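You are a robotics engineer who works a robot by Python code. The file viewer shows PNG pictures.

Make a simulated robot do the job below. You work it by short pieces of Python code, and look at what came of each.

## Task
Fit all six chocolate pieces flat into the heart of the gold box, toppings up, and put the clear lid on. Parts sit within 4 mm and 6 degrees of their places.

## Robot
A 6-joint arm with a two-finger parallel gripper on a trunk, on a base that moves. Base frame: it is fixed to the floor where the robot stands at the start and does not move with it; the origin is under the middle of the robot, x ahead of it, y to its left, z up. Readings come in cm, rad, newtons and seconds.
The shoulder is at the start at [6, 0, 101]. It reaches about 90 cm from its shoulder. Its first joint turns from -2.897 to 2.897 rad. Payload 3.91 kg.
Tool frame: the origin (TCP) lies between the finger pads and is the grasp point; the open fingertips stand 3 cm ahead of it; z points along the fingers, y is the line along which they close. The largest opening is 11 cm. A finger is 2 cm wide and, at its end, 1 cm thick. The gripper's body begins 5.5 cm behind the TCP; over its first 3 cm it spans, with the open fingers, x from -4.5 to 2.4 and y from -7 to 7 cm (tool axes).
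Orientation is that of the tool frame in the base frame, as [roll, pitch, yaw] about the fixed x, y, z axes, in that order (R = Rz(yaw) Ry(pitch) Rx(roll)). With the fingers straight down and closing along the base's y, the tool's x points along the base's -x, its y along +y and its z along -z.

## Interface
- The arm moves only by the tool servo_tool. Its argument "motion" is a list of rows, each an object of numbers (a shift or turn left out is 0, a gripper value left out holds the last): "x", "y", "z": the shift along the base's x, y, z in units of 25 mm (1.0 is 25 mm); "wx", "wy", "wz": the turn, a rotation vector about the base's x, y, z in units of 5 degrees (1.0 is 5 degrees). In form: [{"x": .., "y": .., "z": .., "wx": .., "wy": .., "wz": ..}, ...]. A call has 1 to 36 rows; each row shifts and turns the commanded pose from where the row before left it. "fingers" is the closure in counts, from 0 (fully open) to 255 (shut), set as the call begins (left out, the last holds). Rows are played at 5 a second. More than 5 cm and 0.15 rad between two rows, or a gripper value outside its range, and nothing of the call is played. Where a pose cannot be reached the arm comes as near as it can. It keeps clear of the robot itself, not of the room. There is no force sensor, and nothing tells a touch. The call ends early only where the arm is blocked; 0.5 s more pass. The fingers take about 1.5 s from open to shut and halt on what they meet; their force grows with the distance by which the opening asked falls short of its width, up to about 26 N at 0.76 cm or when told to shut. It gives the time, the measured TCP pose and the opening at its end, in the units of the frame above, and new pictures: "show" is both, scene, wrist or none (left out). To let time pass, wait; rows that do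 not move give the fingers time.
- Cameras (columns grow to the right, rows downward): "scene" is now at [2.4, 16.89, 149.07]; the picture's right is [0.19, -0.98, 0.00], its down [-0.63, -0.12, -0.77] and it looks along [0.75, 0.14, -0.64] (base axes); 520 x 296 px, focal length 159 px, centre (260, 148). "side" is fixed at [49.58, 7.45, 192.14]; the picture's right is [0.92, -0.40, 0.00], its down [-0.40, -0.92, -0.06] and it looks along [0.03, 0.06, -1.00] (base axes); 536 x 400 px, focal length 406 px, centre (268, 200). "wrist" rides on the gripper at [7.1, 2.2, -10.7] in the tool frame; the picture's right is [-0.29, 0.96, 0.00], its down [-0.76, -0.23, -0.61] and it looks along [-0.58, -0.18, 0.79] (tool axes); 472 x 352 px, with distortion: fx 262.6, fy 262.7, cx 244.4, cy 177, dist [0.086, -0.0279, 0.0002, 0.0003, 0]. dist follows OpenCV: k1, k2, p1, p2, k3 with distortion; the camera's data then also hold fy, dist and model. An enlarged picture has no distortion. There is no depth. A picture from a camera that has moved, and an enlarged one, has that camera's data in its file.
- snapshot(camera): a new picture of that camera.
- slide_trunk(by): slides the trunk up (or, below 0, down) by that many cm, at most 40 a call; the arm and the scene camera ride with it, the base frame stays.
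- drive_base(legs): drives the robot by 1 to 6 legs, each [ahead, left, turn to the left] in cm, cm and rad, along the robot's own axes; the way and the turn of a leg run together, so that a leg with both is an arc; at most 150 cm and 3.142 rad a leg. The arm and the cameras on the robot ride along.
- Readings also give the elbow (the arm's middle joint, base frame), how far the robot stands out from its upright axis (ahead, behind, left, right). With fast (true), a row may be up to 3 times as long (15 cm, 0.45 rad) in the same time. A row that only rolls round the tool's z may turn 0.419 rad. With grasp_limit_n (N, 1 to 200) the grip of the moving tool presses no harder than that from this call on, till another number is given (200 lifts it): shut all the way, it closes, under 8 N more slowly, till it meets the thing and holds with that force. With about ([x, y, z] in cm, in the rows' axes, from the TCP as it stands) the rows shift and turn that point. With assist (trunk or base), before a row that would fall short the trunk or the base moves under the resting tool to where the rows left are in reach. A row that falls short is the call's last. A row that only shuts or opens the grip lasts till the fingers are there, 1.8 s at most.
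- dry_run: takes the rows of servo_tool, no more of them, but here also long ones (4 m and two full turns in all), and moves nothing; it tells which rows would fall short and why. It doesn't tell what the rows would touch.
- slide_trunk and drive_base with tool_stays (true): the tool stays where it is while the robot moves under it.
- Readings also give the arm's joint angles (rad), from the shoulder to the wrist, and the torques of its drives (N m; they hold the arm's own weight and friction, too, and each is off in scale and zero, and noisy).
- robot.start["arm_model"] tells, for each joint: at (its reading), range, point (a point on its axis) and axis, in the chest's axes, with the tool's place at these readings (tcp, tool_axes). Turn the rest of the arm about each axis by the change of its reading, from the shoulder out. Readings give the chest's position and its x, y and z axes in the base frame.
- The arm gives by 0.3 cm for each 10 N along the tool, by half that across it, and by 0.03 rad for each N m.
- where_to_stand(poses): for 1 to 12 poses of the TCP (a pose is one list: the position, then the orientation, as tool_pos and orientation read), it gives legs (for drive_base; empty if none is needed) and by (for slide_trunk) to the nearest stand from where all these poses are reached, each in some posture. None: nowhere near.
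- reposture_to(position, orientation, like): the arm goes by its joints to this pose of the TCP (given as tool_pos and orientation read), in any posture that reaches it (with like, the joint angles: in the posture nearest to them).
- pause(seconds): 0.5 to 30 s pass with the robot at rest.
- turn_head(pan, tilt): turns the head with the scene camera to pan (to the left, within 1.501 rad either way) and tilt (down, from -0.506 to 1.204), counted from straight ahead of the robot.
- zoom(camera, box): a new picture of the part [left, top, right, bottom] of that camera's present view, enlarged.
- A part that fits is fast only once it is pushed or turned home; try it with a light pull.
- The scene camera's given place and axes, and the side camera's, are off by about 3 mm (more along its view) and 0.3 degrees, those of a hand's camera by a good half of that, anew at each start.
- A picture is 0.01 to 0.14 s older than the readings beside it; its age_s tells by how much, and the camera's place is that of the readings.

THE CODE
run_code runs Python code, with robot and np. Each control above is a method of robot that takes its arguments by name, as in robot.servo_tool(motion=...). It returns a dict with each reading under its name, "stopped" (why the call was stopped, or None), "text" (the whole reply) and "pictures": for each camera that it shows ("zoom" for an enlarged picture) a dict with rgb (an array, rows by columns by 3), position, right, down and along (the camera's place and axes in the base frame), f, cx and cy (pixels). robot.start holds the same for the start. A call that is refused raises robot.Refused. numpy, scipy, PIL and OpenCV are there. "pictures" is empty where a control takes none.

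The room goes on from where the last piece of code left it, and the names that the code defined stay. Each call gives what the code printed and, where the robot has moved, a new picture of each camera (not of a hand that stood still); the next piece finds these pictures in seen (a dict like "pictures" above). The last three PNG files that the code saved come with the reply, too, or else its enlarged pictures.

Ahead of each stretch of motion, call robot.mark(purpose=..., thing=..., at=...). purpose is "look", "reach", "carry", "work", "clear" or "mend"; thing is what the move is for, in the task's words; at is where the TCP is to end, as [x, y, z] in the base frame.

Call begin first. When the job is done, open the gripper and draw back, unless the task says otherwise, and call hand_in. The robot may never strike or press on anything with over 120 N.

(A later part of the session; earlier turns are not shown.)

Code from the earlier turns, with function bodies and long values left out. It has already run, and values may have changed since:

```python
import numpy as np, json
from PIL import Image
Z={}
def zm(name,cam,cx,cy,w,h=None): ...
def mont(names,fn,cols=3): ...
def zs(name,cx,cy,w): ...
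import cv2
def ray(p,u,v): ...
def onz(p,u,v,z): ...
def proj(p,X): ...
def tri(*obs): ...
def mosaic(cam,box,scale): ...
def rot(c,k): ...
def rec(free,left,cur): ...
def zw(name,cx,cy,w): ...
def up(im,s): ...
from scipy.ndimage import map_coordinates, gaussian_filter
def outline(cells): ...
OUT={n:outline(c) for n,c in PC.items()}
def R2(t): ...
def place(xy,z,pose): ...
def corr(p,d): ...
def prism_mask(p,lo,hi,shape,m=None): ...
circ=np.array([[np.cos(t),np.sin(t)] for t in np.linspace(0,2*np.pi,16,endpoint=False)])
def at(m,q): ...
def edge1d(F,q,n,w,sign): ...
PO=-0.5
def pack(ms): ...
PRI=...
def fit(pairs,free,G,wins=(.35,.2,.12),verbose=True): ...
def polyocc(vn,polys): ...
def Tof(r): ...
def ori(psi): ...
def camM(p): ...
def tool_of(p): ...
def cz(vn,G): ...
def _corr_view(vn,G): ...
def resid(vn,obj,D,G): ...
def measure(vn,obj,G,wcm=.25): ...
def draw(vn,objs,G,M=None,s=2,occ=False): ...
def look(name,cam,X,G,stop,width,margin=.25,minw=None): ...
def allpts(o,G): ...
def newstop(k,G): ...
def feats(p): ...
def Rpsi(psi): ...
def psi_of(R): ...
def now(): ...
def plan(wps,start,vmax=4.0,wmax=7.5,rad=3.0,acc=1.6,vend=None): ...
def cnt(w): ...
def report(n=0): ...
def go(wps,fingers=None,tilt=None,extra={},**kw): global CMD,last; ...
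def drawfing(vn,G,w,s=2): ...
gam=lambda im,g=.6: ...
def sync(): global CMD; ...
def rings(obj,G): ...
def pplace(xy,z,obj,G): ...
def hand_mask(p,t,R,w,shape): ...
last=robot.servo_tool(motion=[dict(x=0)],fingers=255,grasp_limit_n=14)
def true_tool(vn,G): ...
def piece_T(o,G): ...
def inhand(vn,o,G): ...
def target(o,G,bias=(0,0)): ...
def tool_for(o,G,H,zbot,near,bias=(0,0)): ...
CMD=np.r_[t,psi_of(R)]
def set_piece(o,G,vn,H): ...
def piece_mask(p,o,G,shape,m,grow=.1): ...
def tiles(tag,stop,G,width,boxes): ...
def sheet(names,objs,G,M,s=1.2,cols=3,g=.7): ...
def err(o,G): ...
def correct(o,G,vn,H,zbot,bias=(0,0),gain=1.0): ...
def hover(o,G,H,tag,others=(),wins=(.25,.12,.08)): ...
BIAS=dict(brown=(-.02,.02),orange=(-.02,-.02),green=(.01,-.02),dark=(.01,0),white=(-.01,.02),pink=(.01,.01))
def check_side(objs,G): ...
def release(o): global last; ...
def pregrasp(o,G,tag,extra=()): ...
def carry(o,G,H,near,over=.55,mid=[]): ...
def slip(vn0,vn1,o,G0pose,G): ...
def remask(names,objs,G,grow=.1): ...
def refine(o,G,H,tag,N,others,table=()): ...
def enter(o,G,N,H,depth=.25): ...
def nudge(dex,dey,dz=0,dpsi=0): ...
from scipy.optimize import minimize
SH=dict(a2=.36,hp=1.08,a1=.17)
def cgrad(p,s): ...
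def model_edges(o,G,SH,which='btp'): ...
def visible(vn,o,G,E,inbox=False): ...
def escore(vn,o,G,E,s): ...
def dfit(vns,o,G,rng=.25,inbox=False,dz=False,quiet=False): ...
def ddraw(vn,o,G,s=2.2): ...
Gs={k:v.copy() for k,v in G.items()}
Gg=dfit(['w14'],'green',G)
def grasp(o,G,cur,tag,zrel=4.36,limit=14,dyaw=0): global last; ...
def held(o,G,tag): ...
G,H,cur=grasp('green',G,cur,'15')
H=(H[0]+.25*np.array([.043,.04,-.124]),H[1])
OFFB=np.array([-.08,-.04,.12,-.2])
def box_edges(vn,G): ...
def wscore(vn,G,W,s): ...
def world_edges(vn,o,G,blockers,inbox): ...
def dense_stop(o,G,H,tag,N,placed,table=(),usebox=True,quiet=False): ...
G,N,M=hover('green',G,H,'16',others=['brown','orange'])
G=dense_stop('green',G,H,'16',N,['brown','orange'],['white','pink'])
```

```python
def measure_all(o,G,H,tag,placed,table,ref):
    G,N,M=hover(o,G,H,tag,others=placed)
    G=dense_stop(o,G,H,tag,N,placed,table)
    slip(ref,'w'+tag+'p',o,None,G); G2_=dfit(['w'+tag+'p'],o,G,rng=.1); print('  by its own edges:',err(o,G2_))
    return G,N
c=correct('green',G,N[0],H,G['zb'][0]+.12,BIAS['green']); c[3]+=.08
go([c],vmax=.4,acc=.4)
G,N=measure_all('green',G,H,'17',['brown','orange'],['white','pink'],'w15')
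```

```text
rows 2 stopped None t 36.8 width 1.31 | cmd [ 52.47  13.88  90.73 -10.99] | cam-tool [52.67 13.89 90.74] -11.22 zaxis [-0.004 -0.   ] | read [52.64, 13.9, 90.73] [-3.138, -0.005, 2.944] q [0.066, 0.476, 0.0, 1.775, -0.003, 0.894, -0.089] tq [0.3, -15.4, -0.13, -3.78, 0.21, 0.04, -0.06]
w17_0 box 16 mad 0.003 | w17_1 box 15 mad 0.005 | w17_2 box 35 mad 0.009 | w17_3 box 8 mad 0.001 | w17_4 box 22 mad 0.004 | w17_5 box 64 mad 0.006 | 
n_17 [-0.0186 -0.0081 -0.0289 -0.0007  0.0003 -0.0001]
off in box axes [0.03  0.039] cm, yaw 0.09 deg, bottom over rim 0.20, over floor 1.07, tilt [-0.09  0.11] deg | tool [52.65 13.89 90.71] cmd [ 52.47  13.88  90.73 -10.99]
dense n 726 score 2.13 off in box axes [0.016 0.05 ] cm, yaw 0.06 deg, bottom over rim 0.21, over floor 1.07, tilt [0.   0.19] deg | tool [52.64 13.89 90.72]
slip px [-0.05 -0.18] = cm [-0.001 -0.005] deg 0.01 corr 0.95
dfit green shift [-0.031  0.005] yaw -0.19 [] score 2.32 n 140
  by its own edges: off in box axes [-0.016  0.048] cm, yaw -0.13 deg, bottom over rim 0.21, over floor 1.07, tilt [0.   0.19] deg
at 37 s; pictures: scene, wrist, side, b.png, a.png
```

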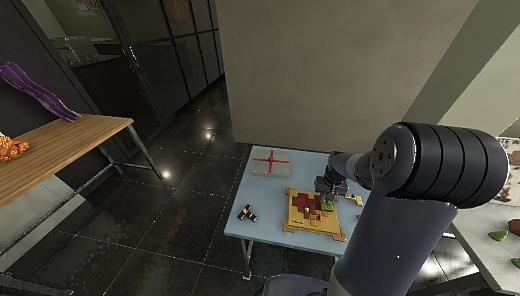

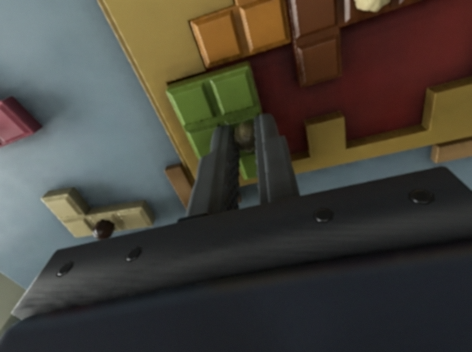

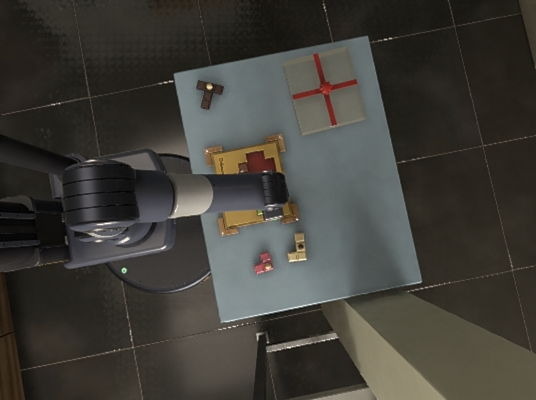

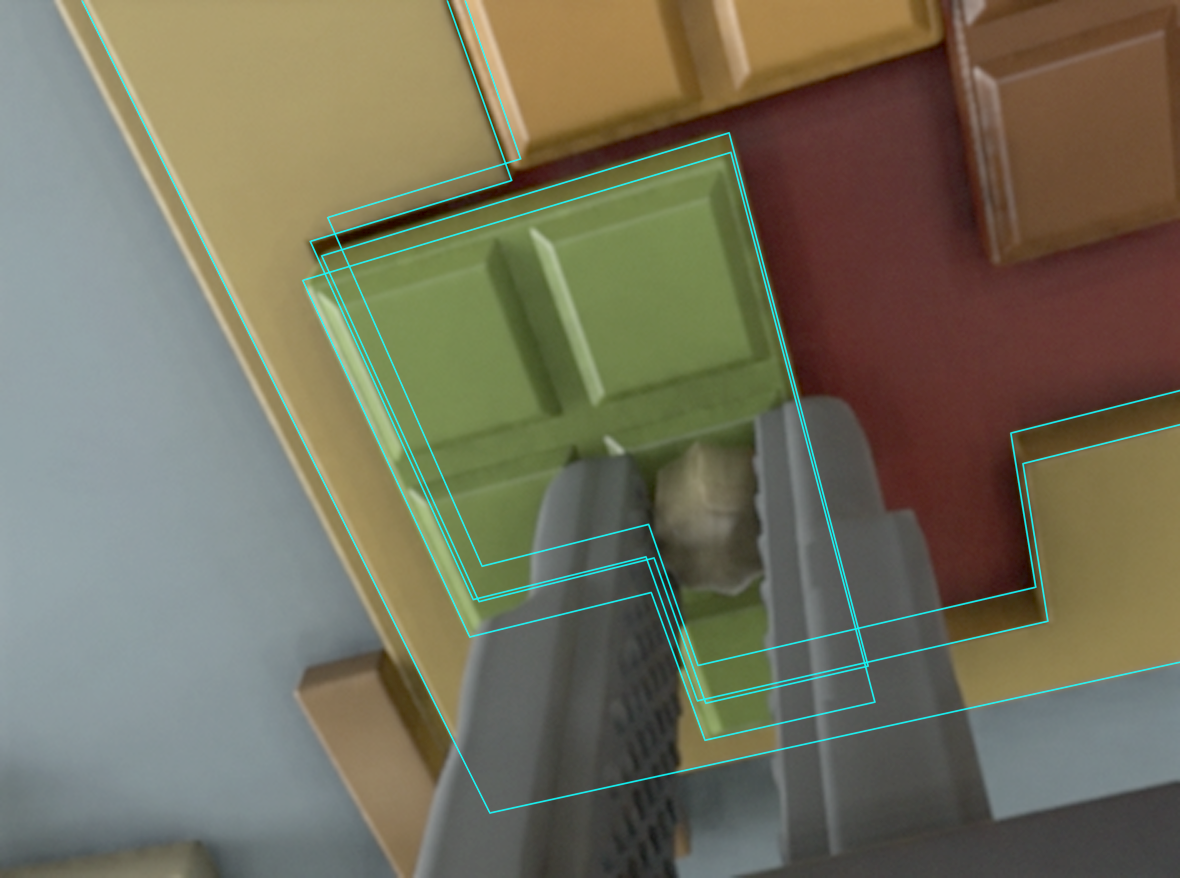

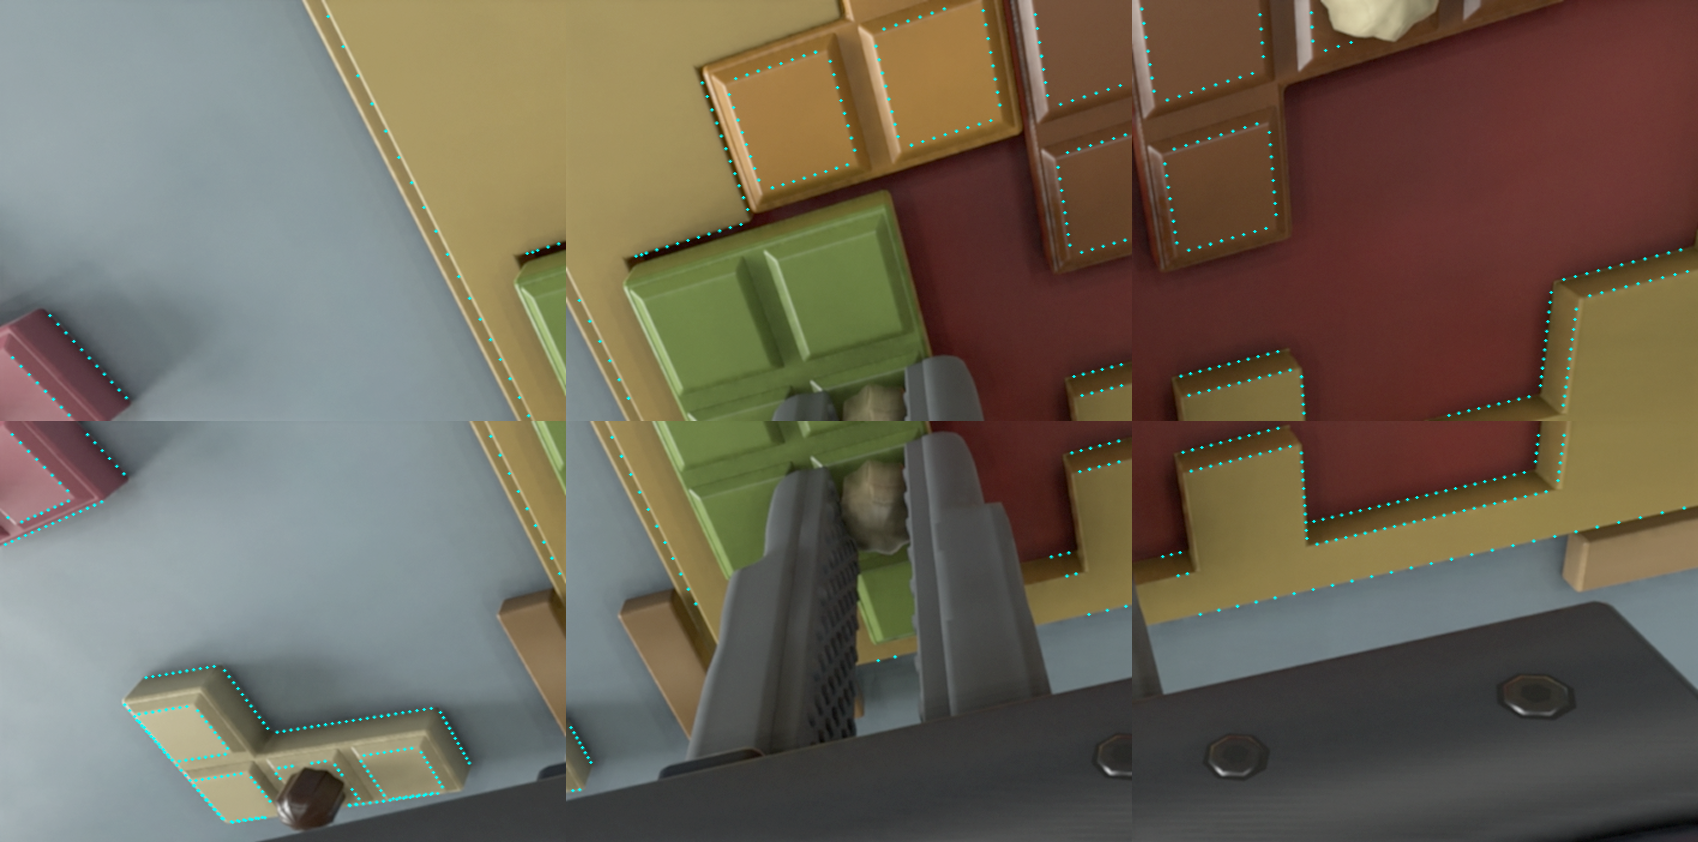

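```python
go([CMD+[0,0,-.5,0]],vmax=.4,acc=.4)
G,N=measure_all('green',G,H,'18',['brown','orange'],['white','pink'],'w15')
```

```text
rows 2 stopped None t 38.2 width 1.31 | cmd [ 52.47  13.88  90.23 -10.99] | cam-tool [52.61 13.81 90.26] -11.3 zaxis [-0.0039 -0.0024] | read [52.64, 13.83, 90.14] [-3.138, -0.003, 2.944] q [0.068, 0.489, 0.0, 1.78, -0.003, 0.876, -0.091] tq [0.1, -15.56, -0.02, -3.63, 0.13, 0.0, 0.01]
w18_0 box 15 mad 0.006 | w18_1 box 14 mad 0.010 | w18_2 box 31 mad 0.009 | w18_3 box 9 mad 0.002 | w18_4 box 21 mad 0.005 | w18_5 box 65 mad 0.005 | 
n_18 [ 0.0248  0.0399 -0.0895 -0.0005  0.0002 -0.0002]
off in box axes [ 0.029 -0.009] cm, yaw -0.01 deg, bottom over rim -0.34, over floor 0.52, tilt [-0.22  0.1 ] deg | tool [52.64 13.85 90.17] cmd [ 52.47  13.88  90.23 -10.99]
dense n 651 score 2.11 off in box axes [ 0.025 -0.008] cm, yaw 0.02 deg, bottom over rim -0.35, over floor 0.51, tilt [-0.07  0.1 ] deg | tool [52.63 13.84 90.16]
slip px [-0.13 -0.1 ] = cm [-0.004 -0.003] deg 0.05 corr 0.94
dfit green shift [-0.045  0.004] yaw -0.24 [] score 2.32 n 138
  by its own edges: off in box axes [-0.02  -0.013] cm, yaw -0.22 deg, bottom over rim -0.35, over floor 0.51, tilt [-0.07  0.1 ] deg
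at 38 s; pictures: scene, wrist, side, b.png, a.png
```

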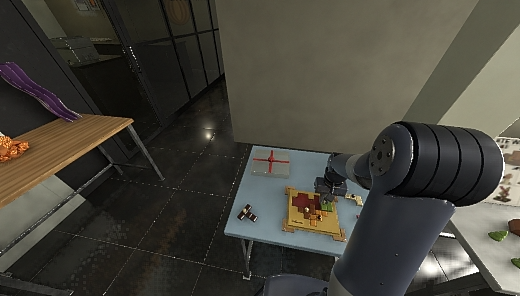

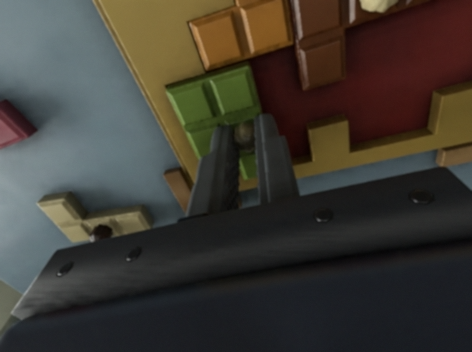

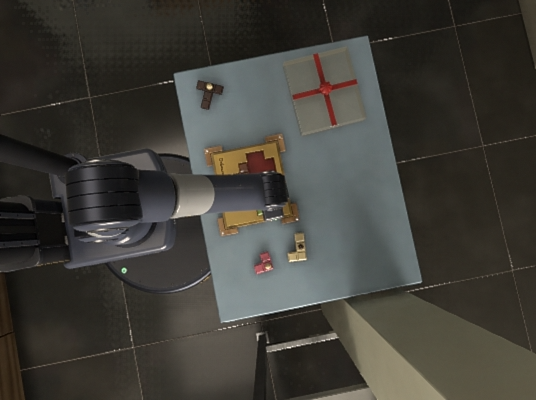

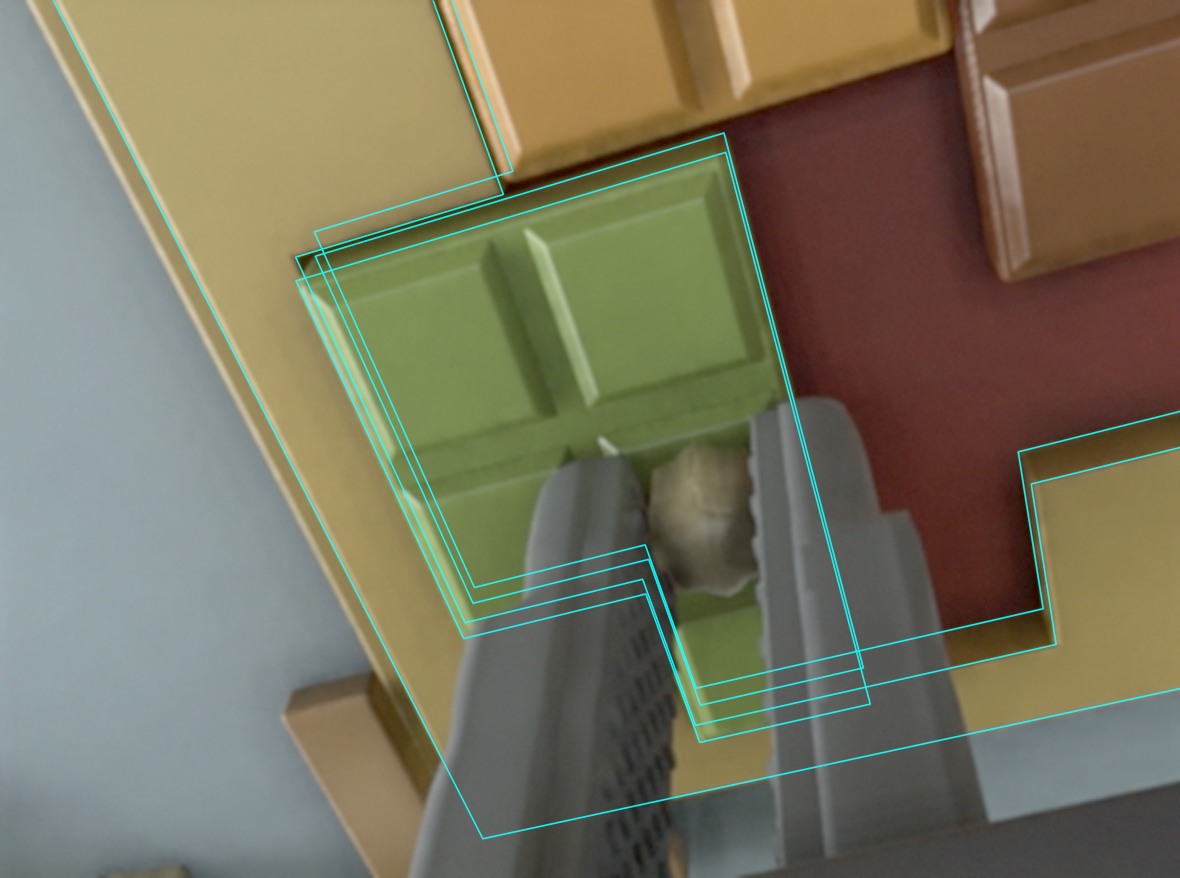

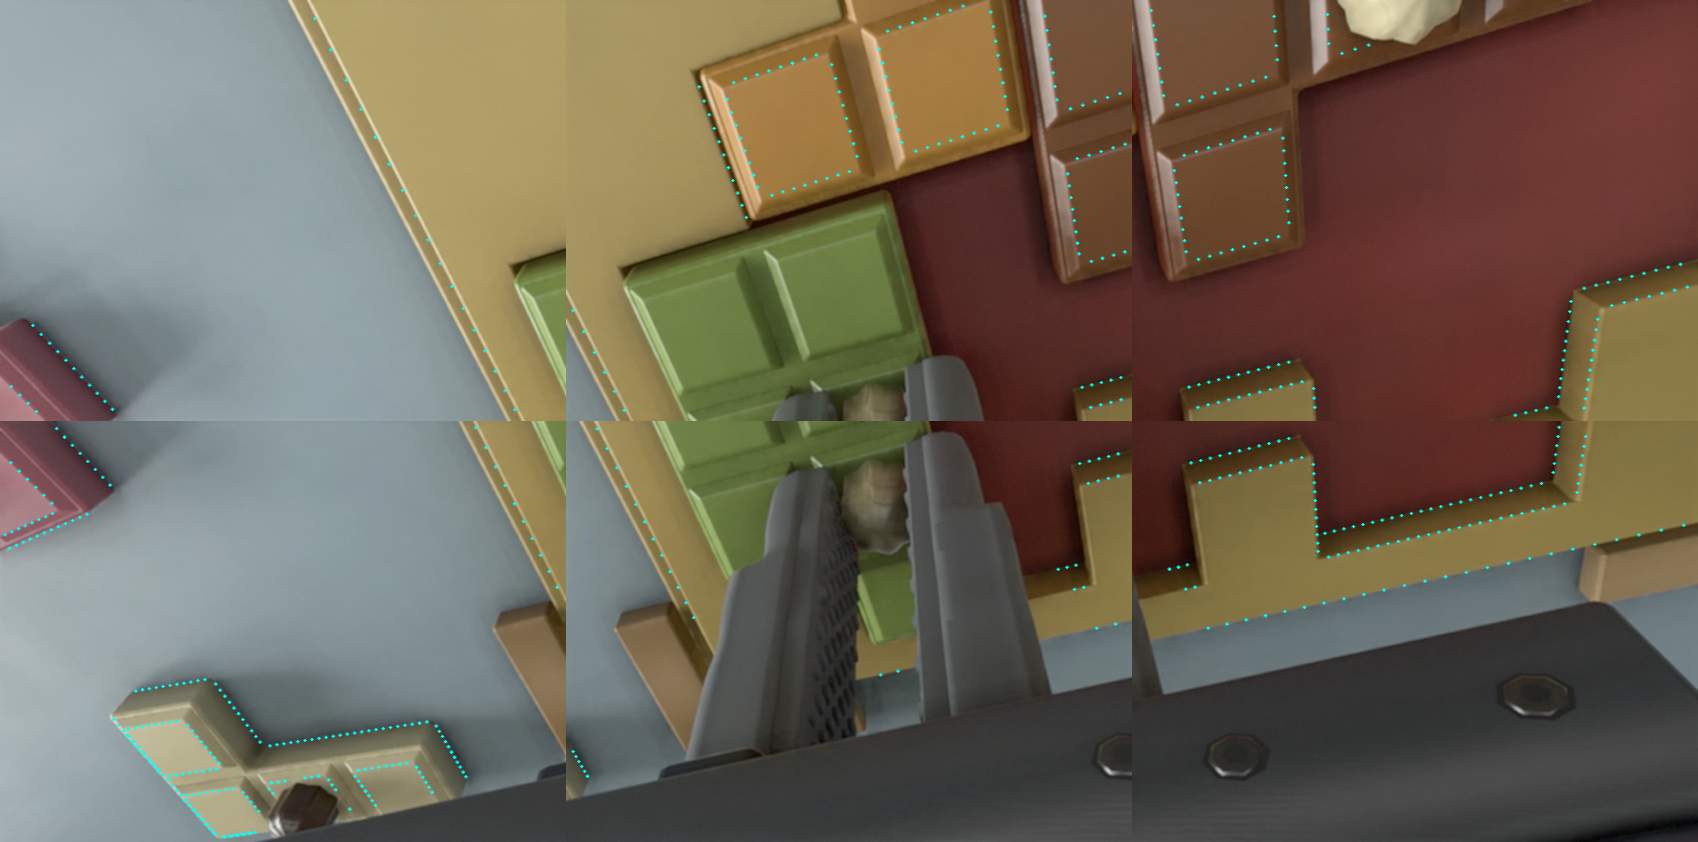

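```python
d=R2(G['box'][2])@[0,-.08]
go([CMD+[d[0],d[1],-.48,.08]],vmax=.4,acc=.4)
G,N=measure_all('green',G,H,'19',['brown','orange'],['white','pink'],'w15')
check_side(['dark'],G)
e=G['green_z'][0]+G['z0'][0]-G['zf'][0]
assert e<.2, e
release('green')
G['green_z']=np.array([G['zf'][0]-G['z0'][0],0,0])
b=G['dark']; psi=np.degrees(b[2])+90
robot.mark(purpose='reach',thing='dark chocolate piece',at=[float(b[0]),float(b[1]),89.3])
go([[CMD[0],CMD[1],94.5,CMD[3]],[b[0],b[1]-.5,94.5,psi],[b[0],b[1]-.15,91.6,psi]],rad=3)
def pregrasp(o,G,tag):
    st='n_'+tag; newstop(st,G)
    p=look('w'+tag,'wrist',allpts(o,G),G,st,last['width'],margin=.35)
    G[st][:3]=(np.array(last['tool_pos'])-p['tool'][0])/2
    G=dfit(['w'+tag],o,G,rng=.3)
    t,R=true_tool('w'+tag,G); print('tool',t.round(2),round(psi_of(R),2),'cmd',CMD.round(2))
    Image.fromarray(ddraw('w'+tag,o,G,2)).save('a.png')
    return G,np.r_[t,psi_of(R)]
def top_check(G,placed,tag):
    p=zm('k_h','side',252,185,90); p['cam']='side'; p['stop']='k1'; p['occ']=np.zeros(p['rgb'].shape[:2],np.uint8)
    for o in placed:
        G=dfit(['k_h'],o,G,rng=.15,inbox=True,quiet=True); print(o,err(o,G)[:55])
    Image.fromarray(gam(up(p['rgb'],2),.8)).save('b.png')
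    return G
G,cur=pregrasp('dark',G,'20')
G=top_check(G,['brown','orange','green'],'20')
```

```text
rows 2 stopped None t 38.9 width 1.31 | cmd [ 52.46  13.8   89.75 -10.91] | cam-tool [52.57 14.01 89.67] -10.85 zaxis [-0.001  0.001] | read [52.53, 13.98, 89.61] [-3.14, -0.001, 2.952] q [0.068, 0.494, 0.0, 1.789, -0.002, 0.859, -0.098] tq [-0.08, -14.65, -0.1, -3.52, 0.13, 0.2, -0.01]
w19_0 box 15 mad 0.001 | w19_1 box 6 mad 0.001 | w19_2 box 25 mad 0.011 | w19_3 box 10 mad 0.003 | w19_4 box 21 mad 0.003 | w19_5 box 66 mad 0.008 | 
n_19 [-0.0276 -0.1243  0.0449 -0.001   0.0002  0.0003]
off in box axes [-0.06  0.02] cm, yaw 0.47 deg, bottom over rim -0.80, over floor 0.06, tilt [-0.04 -0.07] deg | tool [52.54 13.88 89.71] cmd [ 52.46  13.8   89.75 -10.91]
dense n 601 score 2.09 off in box axes [-0.083  0.033] cm, yaw 0.41 deg, bottom over rim -0.79, over floor 0.08, tilt [-0.09 -0.11] deg | tool [52.52 13.9  89.72]
slip px [-0.15 -0.37] = cm [-0.005 -0.011] deg 0.01 corr 0.93
dfit green shift [ 0.035 -0.01 ] yaw -0.18 [] score 2.25 n 138
  by its own edges: off in box axes [-0.046  0.03 ] cm, yaw 0.23 deg, bottom over rim -0.79, over floor 0.08, tilt [-0.09 -0.11] deg
dark n 41 moved [ 0.02 -0.01] 0.04
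rows 0 stopped None t 39.5 width 2.78 | cmd [ 52.46  13.8   89.75 -10.91] | cam-tool [52.54 13.83 89.62] -10.87 zaxis [-0.0034  0.0008] | read [52.4, 13.94, 89.67] [-3.14, -0.001, 2.952] q [0.07, 0.497, 0.0, 1.787, -0.003, 0.859, -0.098] tq [0.14, -15.9, -0.35, -3.38, 0.07, -0.08, -0.01]
rows 12 stopped None t 42.9 width 2.78 | cmd [50.17 47.6  91.6  53.03] | cam-tool [49.97 47.49 91.37] 52.82 zaxis [-0.0016 -0.0031] | read [49.86, 47.66, 91.51] [3.14, -0.001, -2.221] q [-0.81, 0.52, 0.0, 1.676, -0.002, 0.948, -0.332] tq [0.45, -17.5, -0.15, -3.76, 0.14, 0.17, -0.05]
dfit dark shift [-0.22  -0.039] yaw -0.08 [] score 2.40 n 188
tool [49.92 47.58 91.44] 52.82 cmd [50.17 47.6  91.6  53.03]
brown off in box axes [-0.081  0.002] cm, yaw 0.32 deg, botto
orange off in box axes [-0.137 -0.009] cm, yaw 0.03 deg, botto
green off in box axes [-0.102  0.037] cm, yaw 0.26 deg, botto
at 43 s; pictures: scene, wrist, side, a.png, b.png
```

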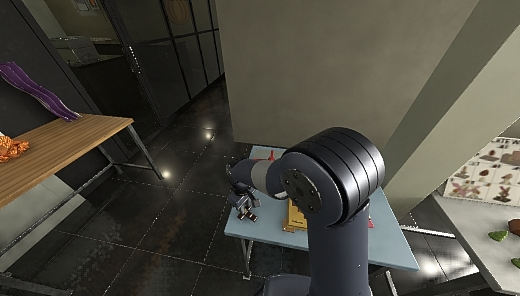

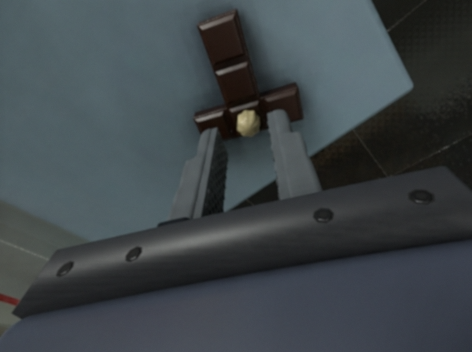

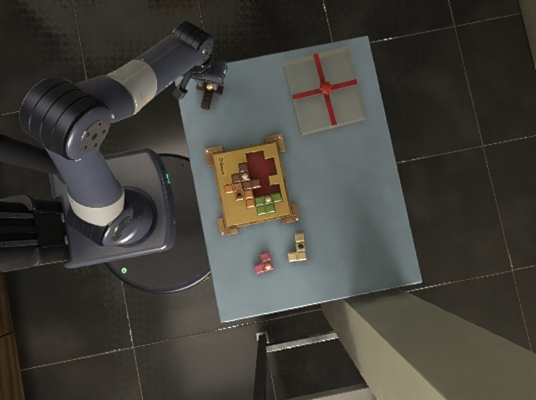

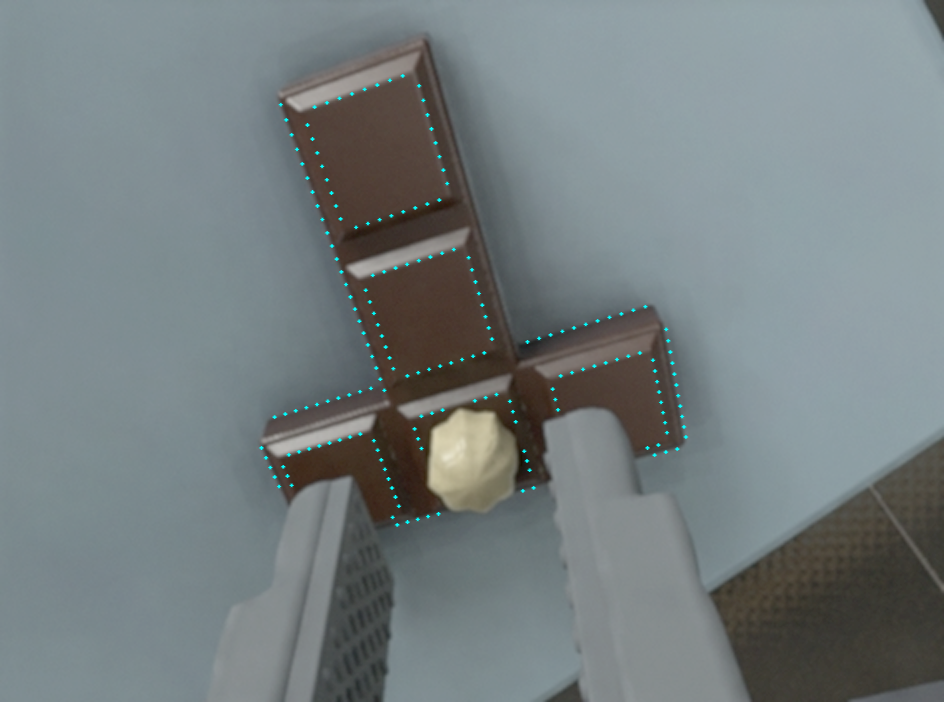

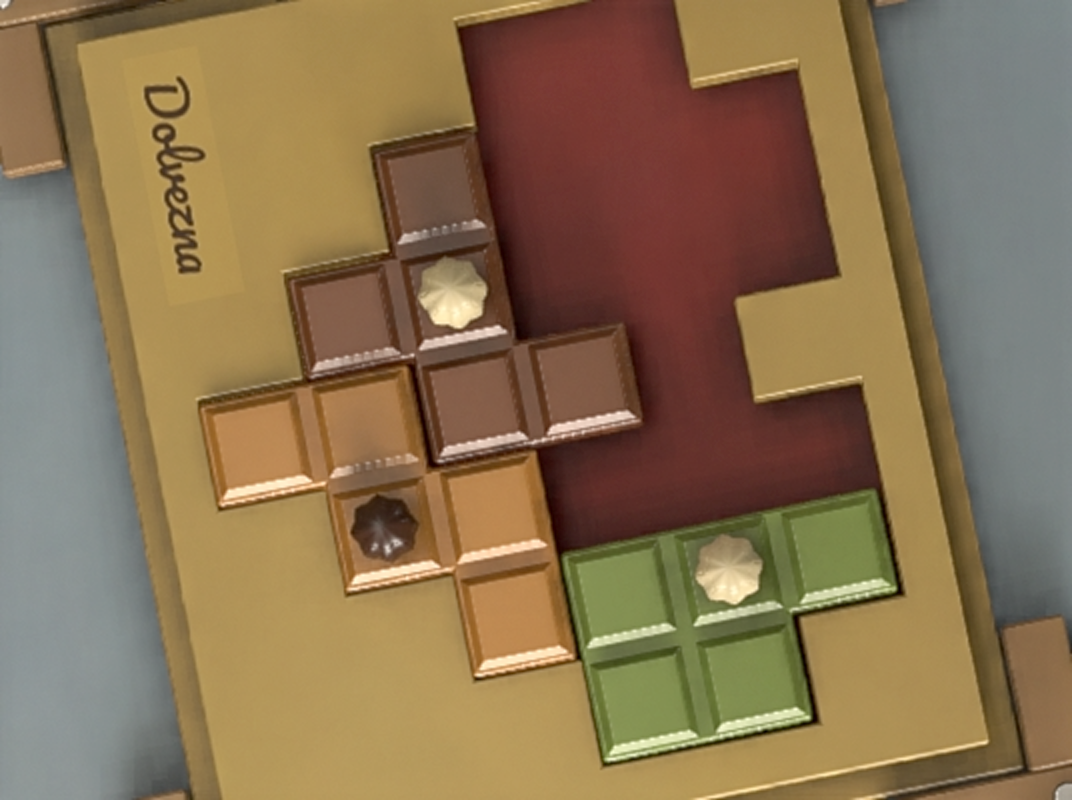

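```python
G,H,cur=grasp('dark',G,cur,'21')
goal=tool_for('dark',G,H,G['zb'][0]+.55,-102)
print(goal); print(robot.dry_run(motion=plan([[CMD[0],CMD[1],94.7,CMD[3]],[goal[0],goal[1],94.7,goal[3]],goal],CMD,rad=3,vmax=3.5,acc=1.2,wmax=8.3))['text'])
```

```text
rows 3 stopped None t 43.8 width 2.78 | cmd [50.17 47.76 89.44 53.15] | cam-tool [50.12 47.85 89.34] 52.84 zaxis [-0.0042 -0.0016] | read [50.19, 47.87, 89.3] [-3.142, -0.004, -2.218] q [-0.813, 0.564, 0.0, 1.686, -0.002, 0.894, -0.33] tq [0.7, -18.04, -0.18, -3.62, 0.16, -0.05, -0.03]
rows 0 stopped None t 45.0 width 1.28 | cmd [50.17 47.76 89.44 53.15] | cam-tool [50.17 47.84 89.39] 53.16 zaxis [-0.0034  0.0017] | read [50.19, 47.9, 89.31] [3.141, 0.0, -2.213] q [-0.812, 0.564, 0.0, 1.686, 0.003, 0.892, -0.339] tq [-0.43, -16.61, -0.3, -3.07, 0.13, 0.42, 0.02]
dfit dark shift [0.198 0.099] yaw -0.47 [] score 2.51 n 175
dfit dark shift [0.01  0.007] yaw -0.01 [-0.029] score 2.49 n 166
in hand [ 0.064 -0.024  4.428] by scale [ 0.052 -0.029  4.457] tool [50.18 47.87 89.35] 53.16
[  53.03394913   16.10269716   91.11420743 -101.52716121]
every row is in reach
at 45 s; pictures: scene, wrist, side, a.png
```

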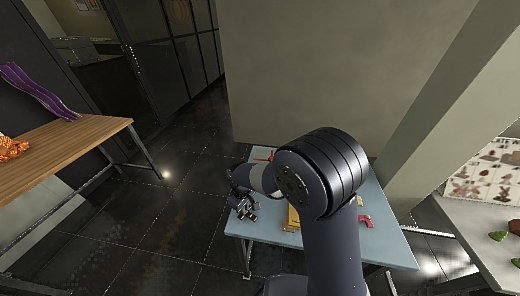

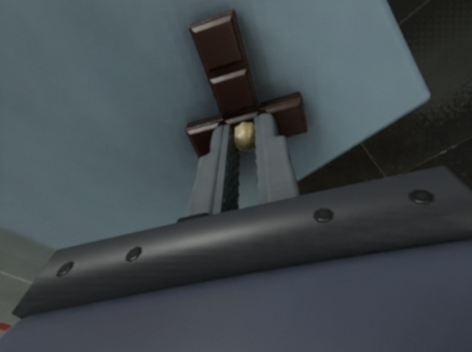

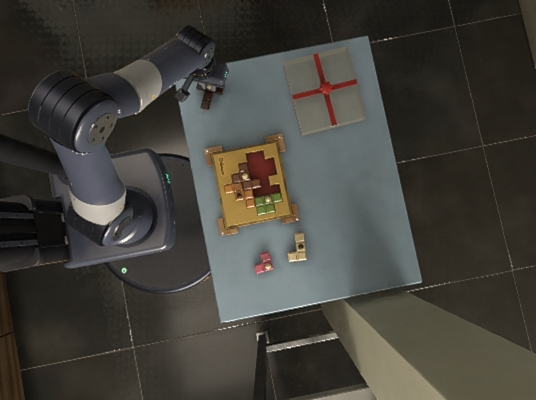

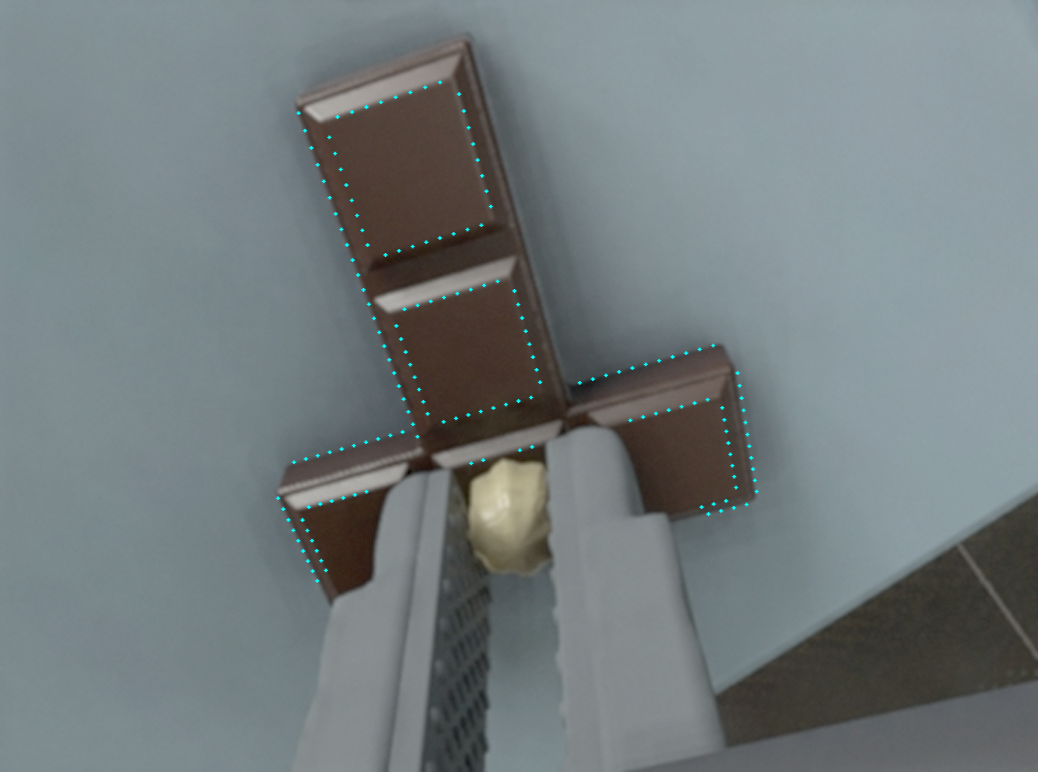

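```python
BIAS['dark']=(-.04,.02)
def carry(o,G,H,near,over=.55,mid=[],wmax=7.5):
    goal=tool_for(o,G,H,G['zb'][0]+over,near,BIAS[o])
    robot.mark(purpose='carry',thing=o+' chocolate piece',at=[float(goal[0]),float(goal[1]),float(goal[2]-over-.85)])
    goal=goal+OFFB
    go([[CMD[0],CMD[1],95,CMD[3]]]+mid+[[goal[0],goal[1],95,goal[3]],goal],rad=3,vmax=3.5,acc=1.2,wmax=wmax)
OFFB=np.array([-.1,0,.15,0])
carry('dark',G,H,-102,wmax=8.3)
G,N=measure_all('dark',G,H,'22',['brown','orange','green'],['white','pink'],'w21')
```

```text
rows 23 stopped None t 50.4 width 1.27 | cmd [  52.9    16.13   91.26 -101.53] | cam-tool [52.86 16.22 91.1 ] -101.26 zaxis [0.0015 0.0031] | read [52.84, 16.15, 91.06] [-3.141, -0.002, 1.376] q [0.009, 0.459, 0.0, 1.785, 0.002, 0.897, 1.536] tq [0.12, -15.85, -0.14, -4.02, 0.16, 0.09, -0.03]
w22_0 box 17 mad 0.007 | w22_1 box 29 mad 0.006 | w22_2 box 18 mad 0.002 | w22_3 box 24 mad 0.004 | w22_4 box 0  | w22_5 box 14 mad 0.002 | 
n_22 [ 0.0064 -0.1085  0.076  -0.0007  0.0004  0.001 ]
off in box axes [-0.183 -0.023] cm, yaw 0.33 deg, bottom over rim 0.61, over floor 1.48, tilt [0.14 0.16] deg | tool [52.86 16.11 91.18] cmd [  52.9    16.13   91.26 -101.53]
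dense n 626 score 2.37 off in box axes [-0.191  0.008] cm, yaw 0.30 deg, bottom over rim 0.60, over floor 1.47, tilt [0.2  0.09] deg | tool [52.86 16.14 91.17]
slip px [ 0.13 -0.08] = cm [ 0.005 -0.003] deg 0.41 corr 0.8
dfit dark shift [-0.001  0.024] yaw 0.33 [] score 2.34 n 168
  by its own edges: off in box axes [-0.198  0.031] cm, yaw 0.63 deg, bottom over rim 0.60, over floor 1.47, tilt [0.2  0.09] deg
at 50 s; pictures: scene, wrist, side, b.png, a.png
```

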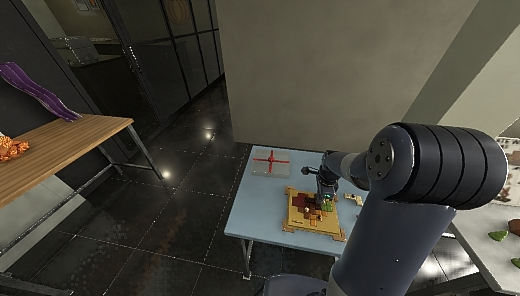

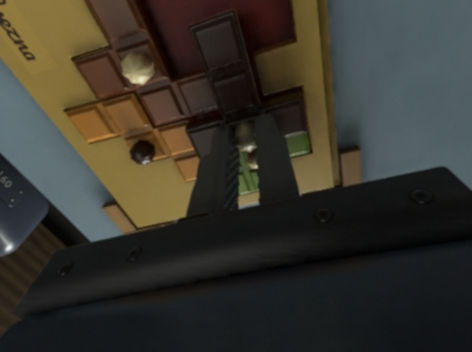

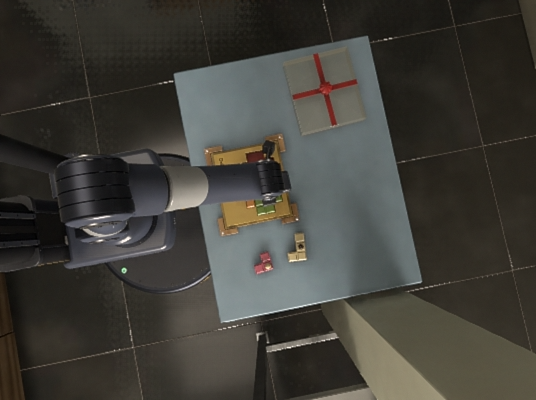

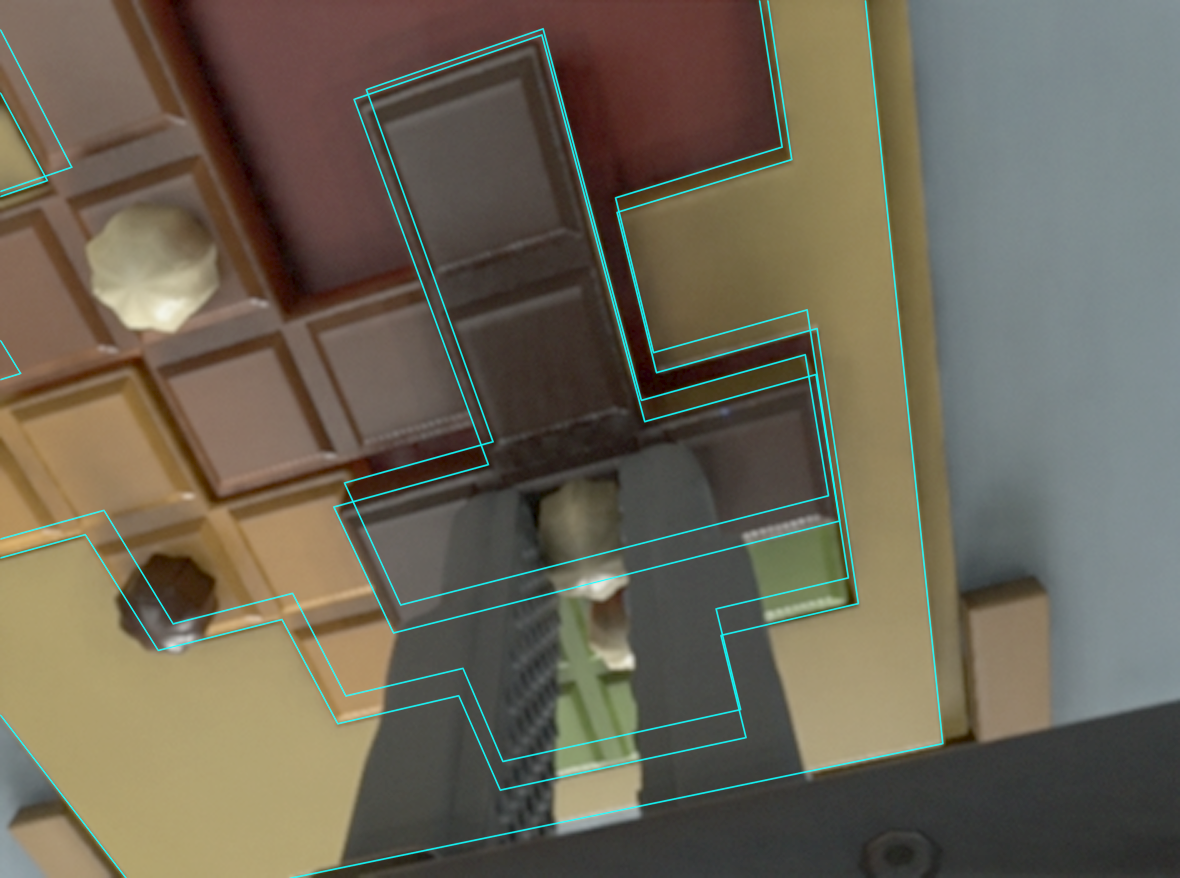

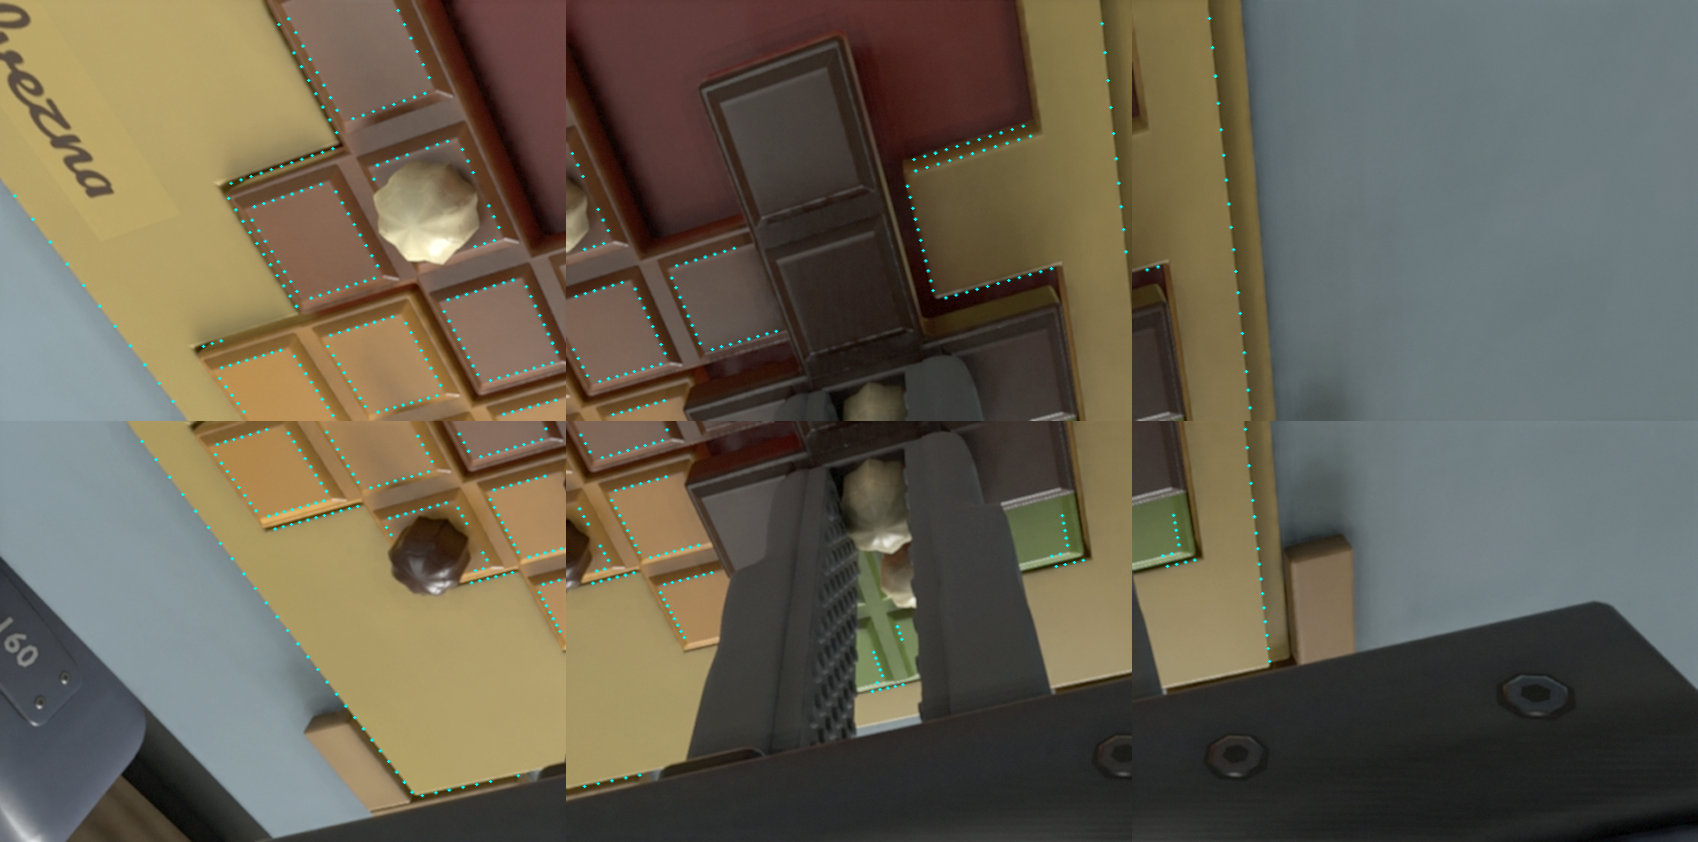

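```python
p=zw('w22z',232,66,150); p['cam']='wrist'; p['stop']='n_22'; p['tool']=tool_of(p); p['occ']=hand_mask(corr(p,G['wrist']),*p['tool'],last['width'],p['rgb'].shape)
A=slip('w21','w22z','dark',None,G)
def marks(im,vn,o,G,s):
    im=gam(up(im,s),.5).copy(); V,D=OUT[o]
    for z,g in((0,G['g'][0]),(G['h'][0],G['gt'][0])):
        X=pplace(V*G['P'][0]+D*g,z,o,G)
        for i in range(len(X)):
            for t in np.linspace(0,1,7):
                q=proj(cz(vn,G),X[i-1]+(X[i]-X[i-1])*t)[0]; cv2.circle(im,tuple(np.round((q*s-.5)*8).astype(int)),12,(0,255,255) if z else (255,255,0),-1,cv2.LINE_AA,shift=3)
    return im
Image.fromarray(np.hstack([marks(A,'w22z','dark',G,2.6)[:,250:1150],marks(p['rgb'],'w22z','dark',G,2.6)[:,250:1150]])).save('a.png')
_=dfit(['w22z'],'dark',G,rng=.1)
```

```text
slip px [ 0.87 -0.1 ] = cm [ 0.017 -0.002] deg -0.05 corr 0.83
dfit dark shift [-0.001  0.013] yaw 0.20 [] score 2.26 n 129
at 50 s; pictures: a.png
```

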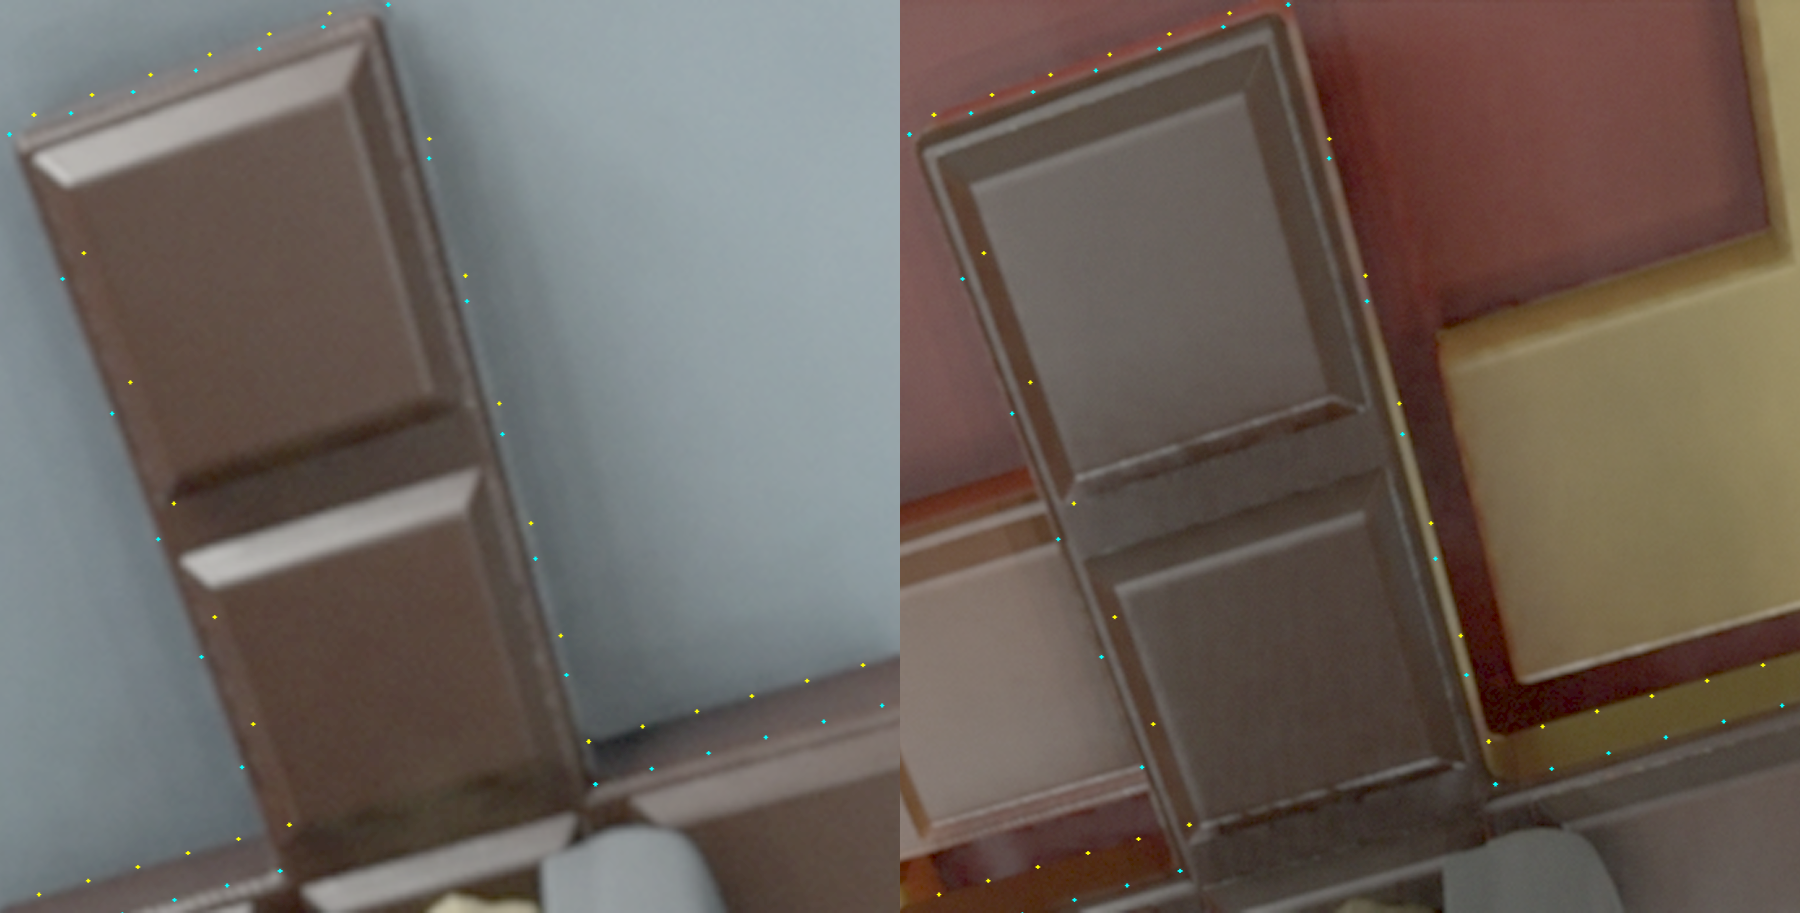

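```python
c=correct('dark',G,N[0],H,G['zb'][0]+.2,BIAS['dark']); c[3]-=.05
go([c],vmax=.4,acc=.4)
G,N=measure_all('dark',G,H,'23',['brown','orange','green'],[],'w22p')
```

```text
rows 2 stopped None t 51.1 width 1.27 | cmd [  53.05   16.11   90.86 -101.88] | cam-tool [53.27 16.06 90.74] -101.74 zaxis [ 0.0007 -0.0007] | read [53.02, 16.18, 90.7] [-3.141, 0.002, 1.367] q [0.007, 0.473, 0.0, 1.78, 0.002, 0.89, 1.548] tq [0.01, -16.03, -0.37, -3.89, 0.13, -0.04, -0.01]
w23_0 box 8 mad 0.004 | w23_1 box 22 mad 0.005 | w23_2 box 16 mad 0.003 | w23_3 box 33 mad 0.008 | w23_4 box 6 mad 0.023 | w23_5 box 15 mad 0.004 | 
n_23 [-0.1377  0.1468  0.0342  0.0011  0.0005 -0.0003]
off in box axes [0.063 0.118] cm, yaw -0.23 deg, bottom over rim 0.21, over floor 1.07, tilt [0.03 0.2 ] deg | tool [53.14 16.2  90.77] cmd [  53.05   16.11   90.86 -101.88]
dense n 610 score 2.29 off in box axes [0.055 0.111] cm, yaw -0.18 deg, bottom over rim 0.19, over floor 1.05, tilt [0.08 0.15] deg | tool [53.12 16.19 90.75]
slip px [0.14 0.05] = cm [0.005 0.002] deg -0.0 corr 0.95
dfit dark shift [0.013 0.035] yaw 0.42 [] score 2.39 n 167
  by its own edges: off in box axes [0.061 0.148] cm, yaw 0.24 deg, bottom over rim 0.19, over floor 1.05, tilt [0.08 0.15] deg
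at 51 s; pictures: scene, wrist, side, b.png, a.png
```

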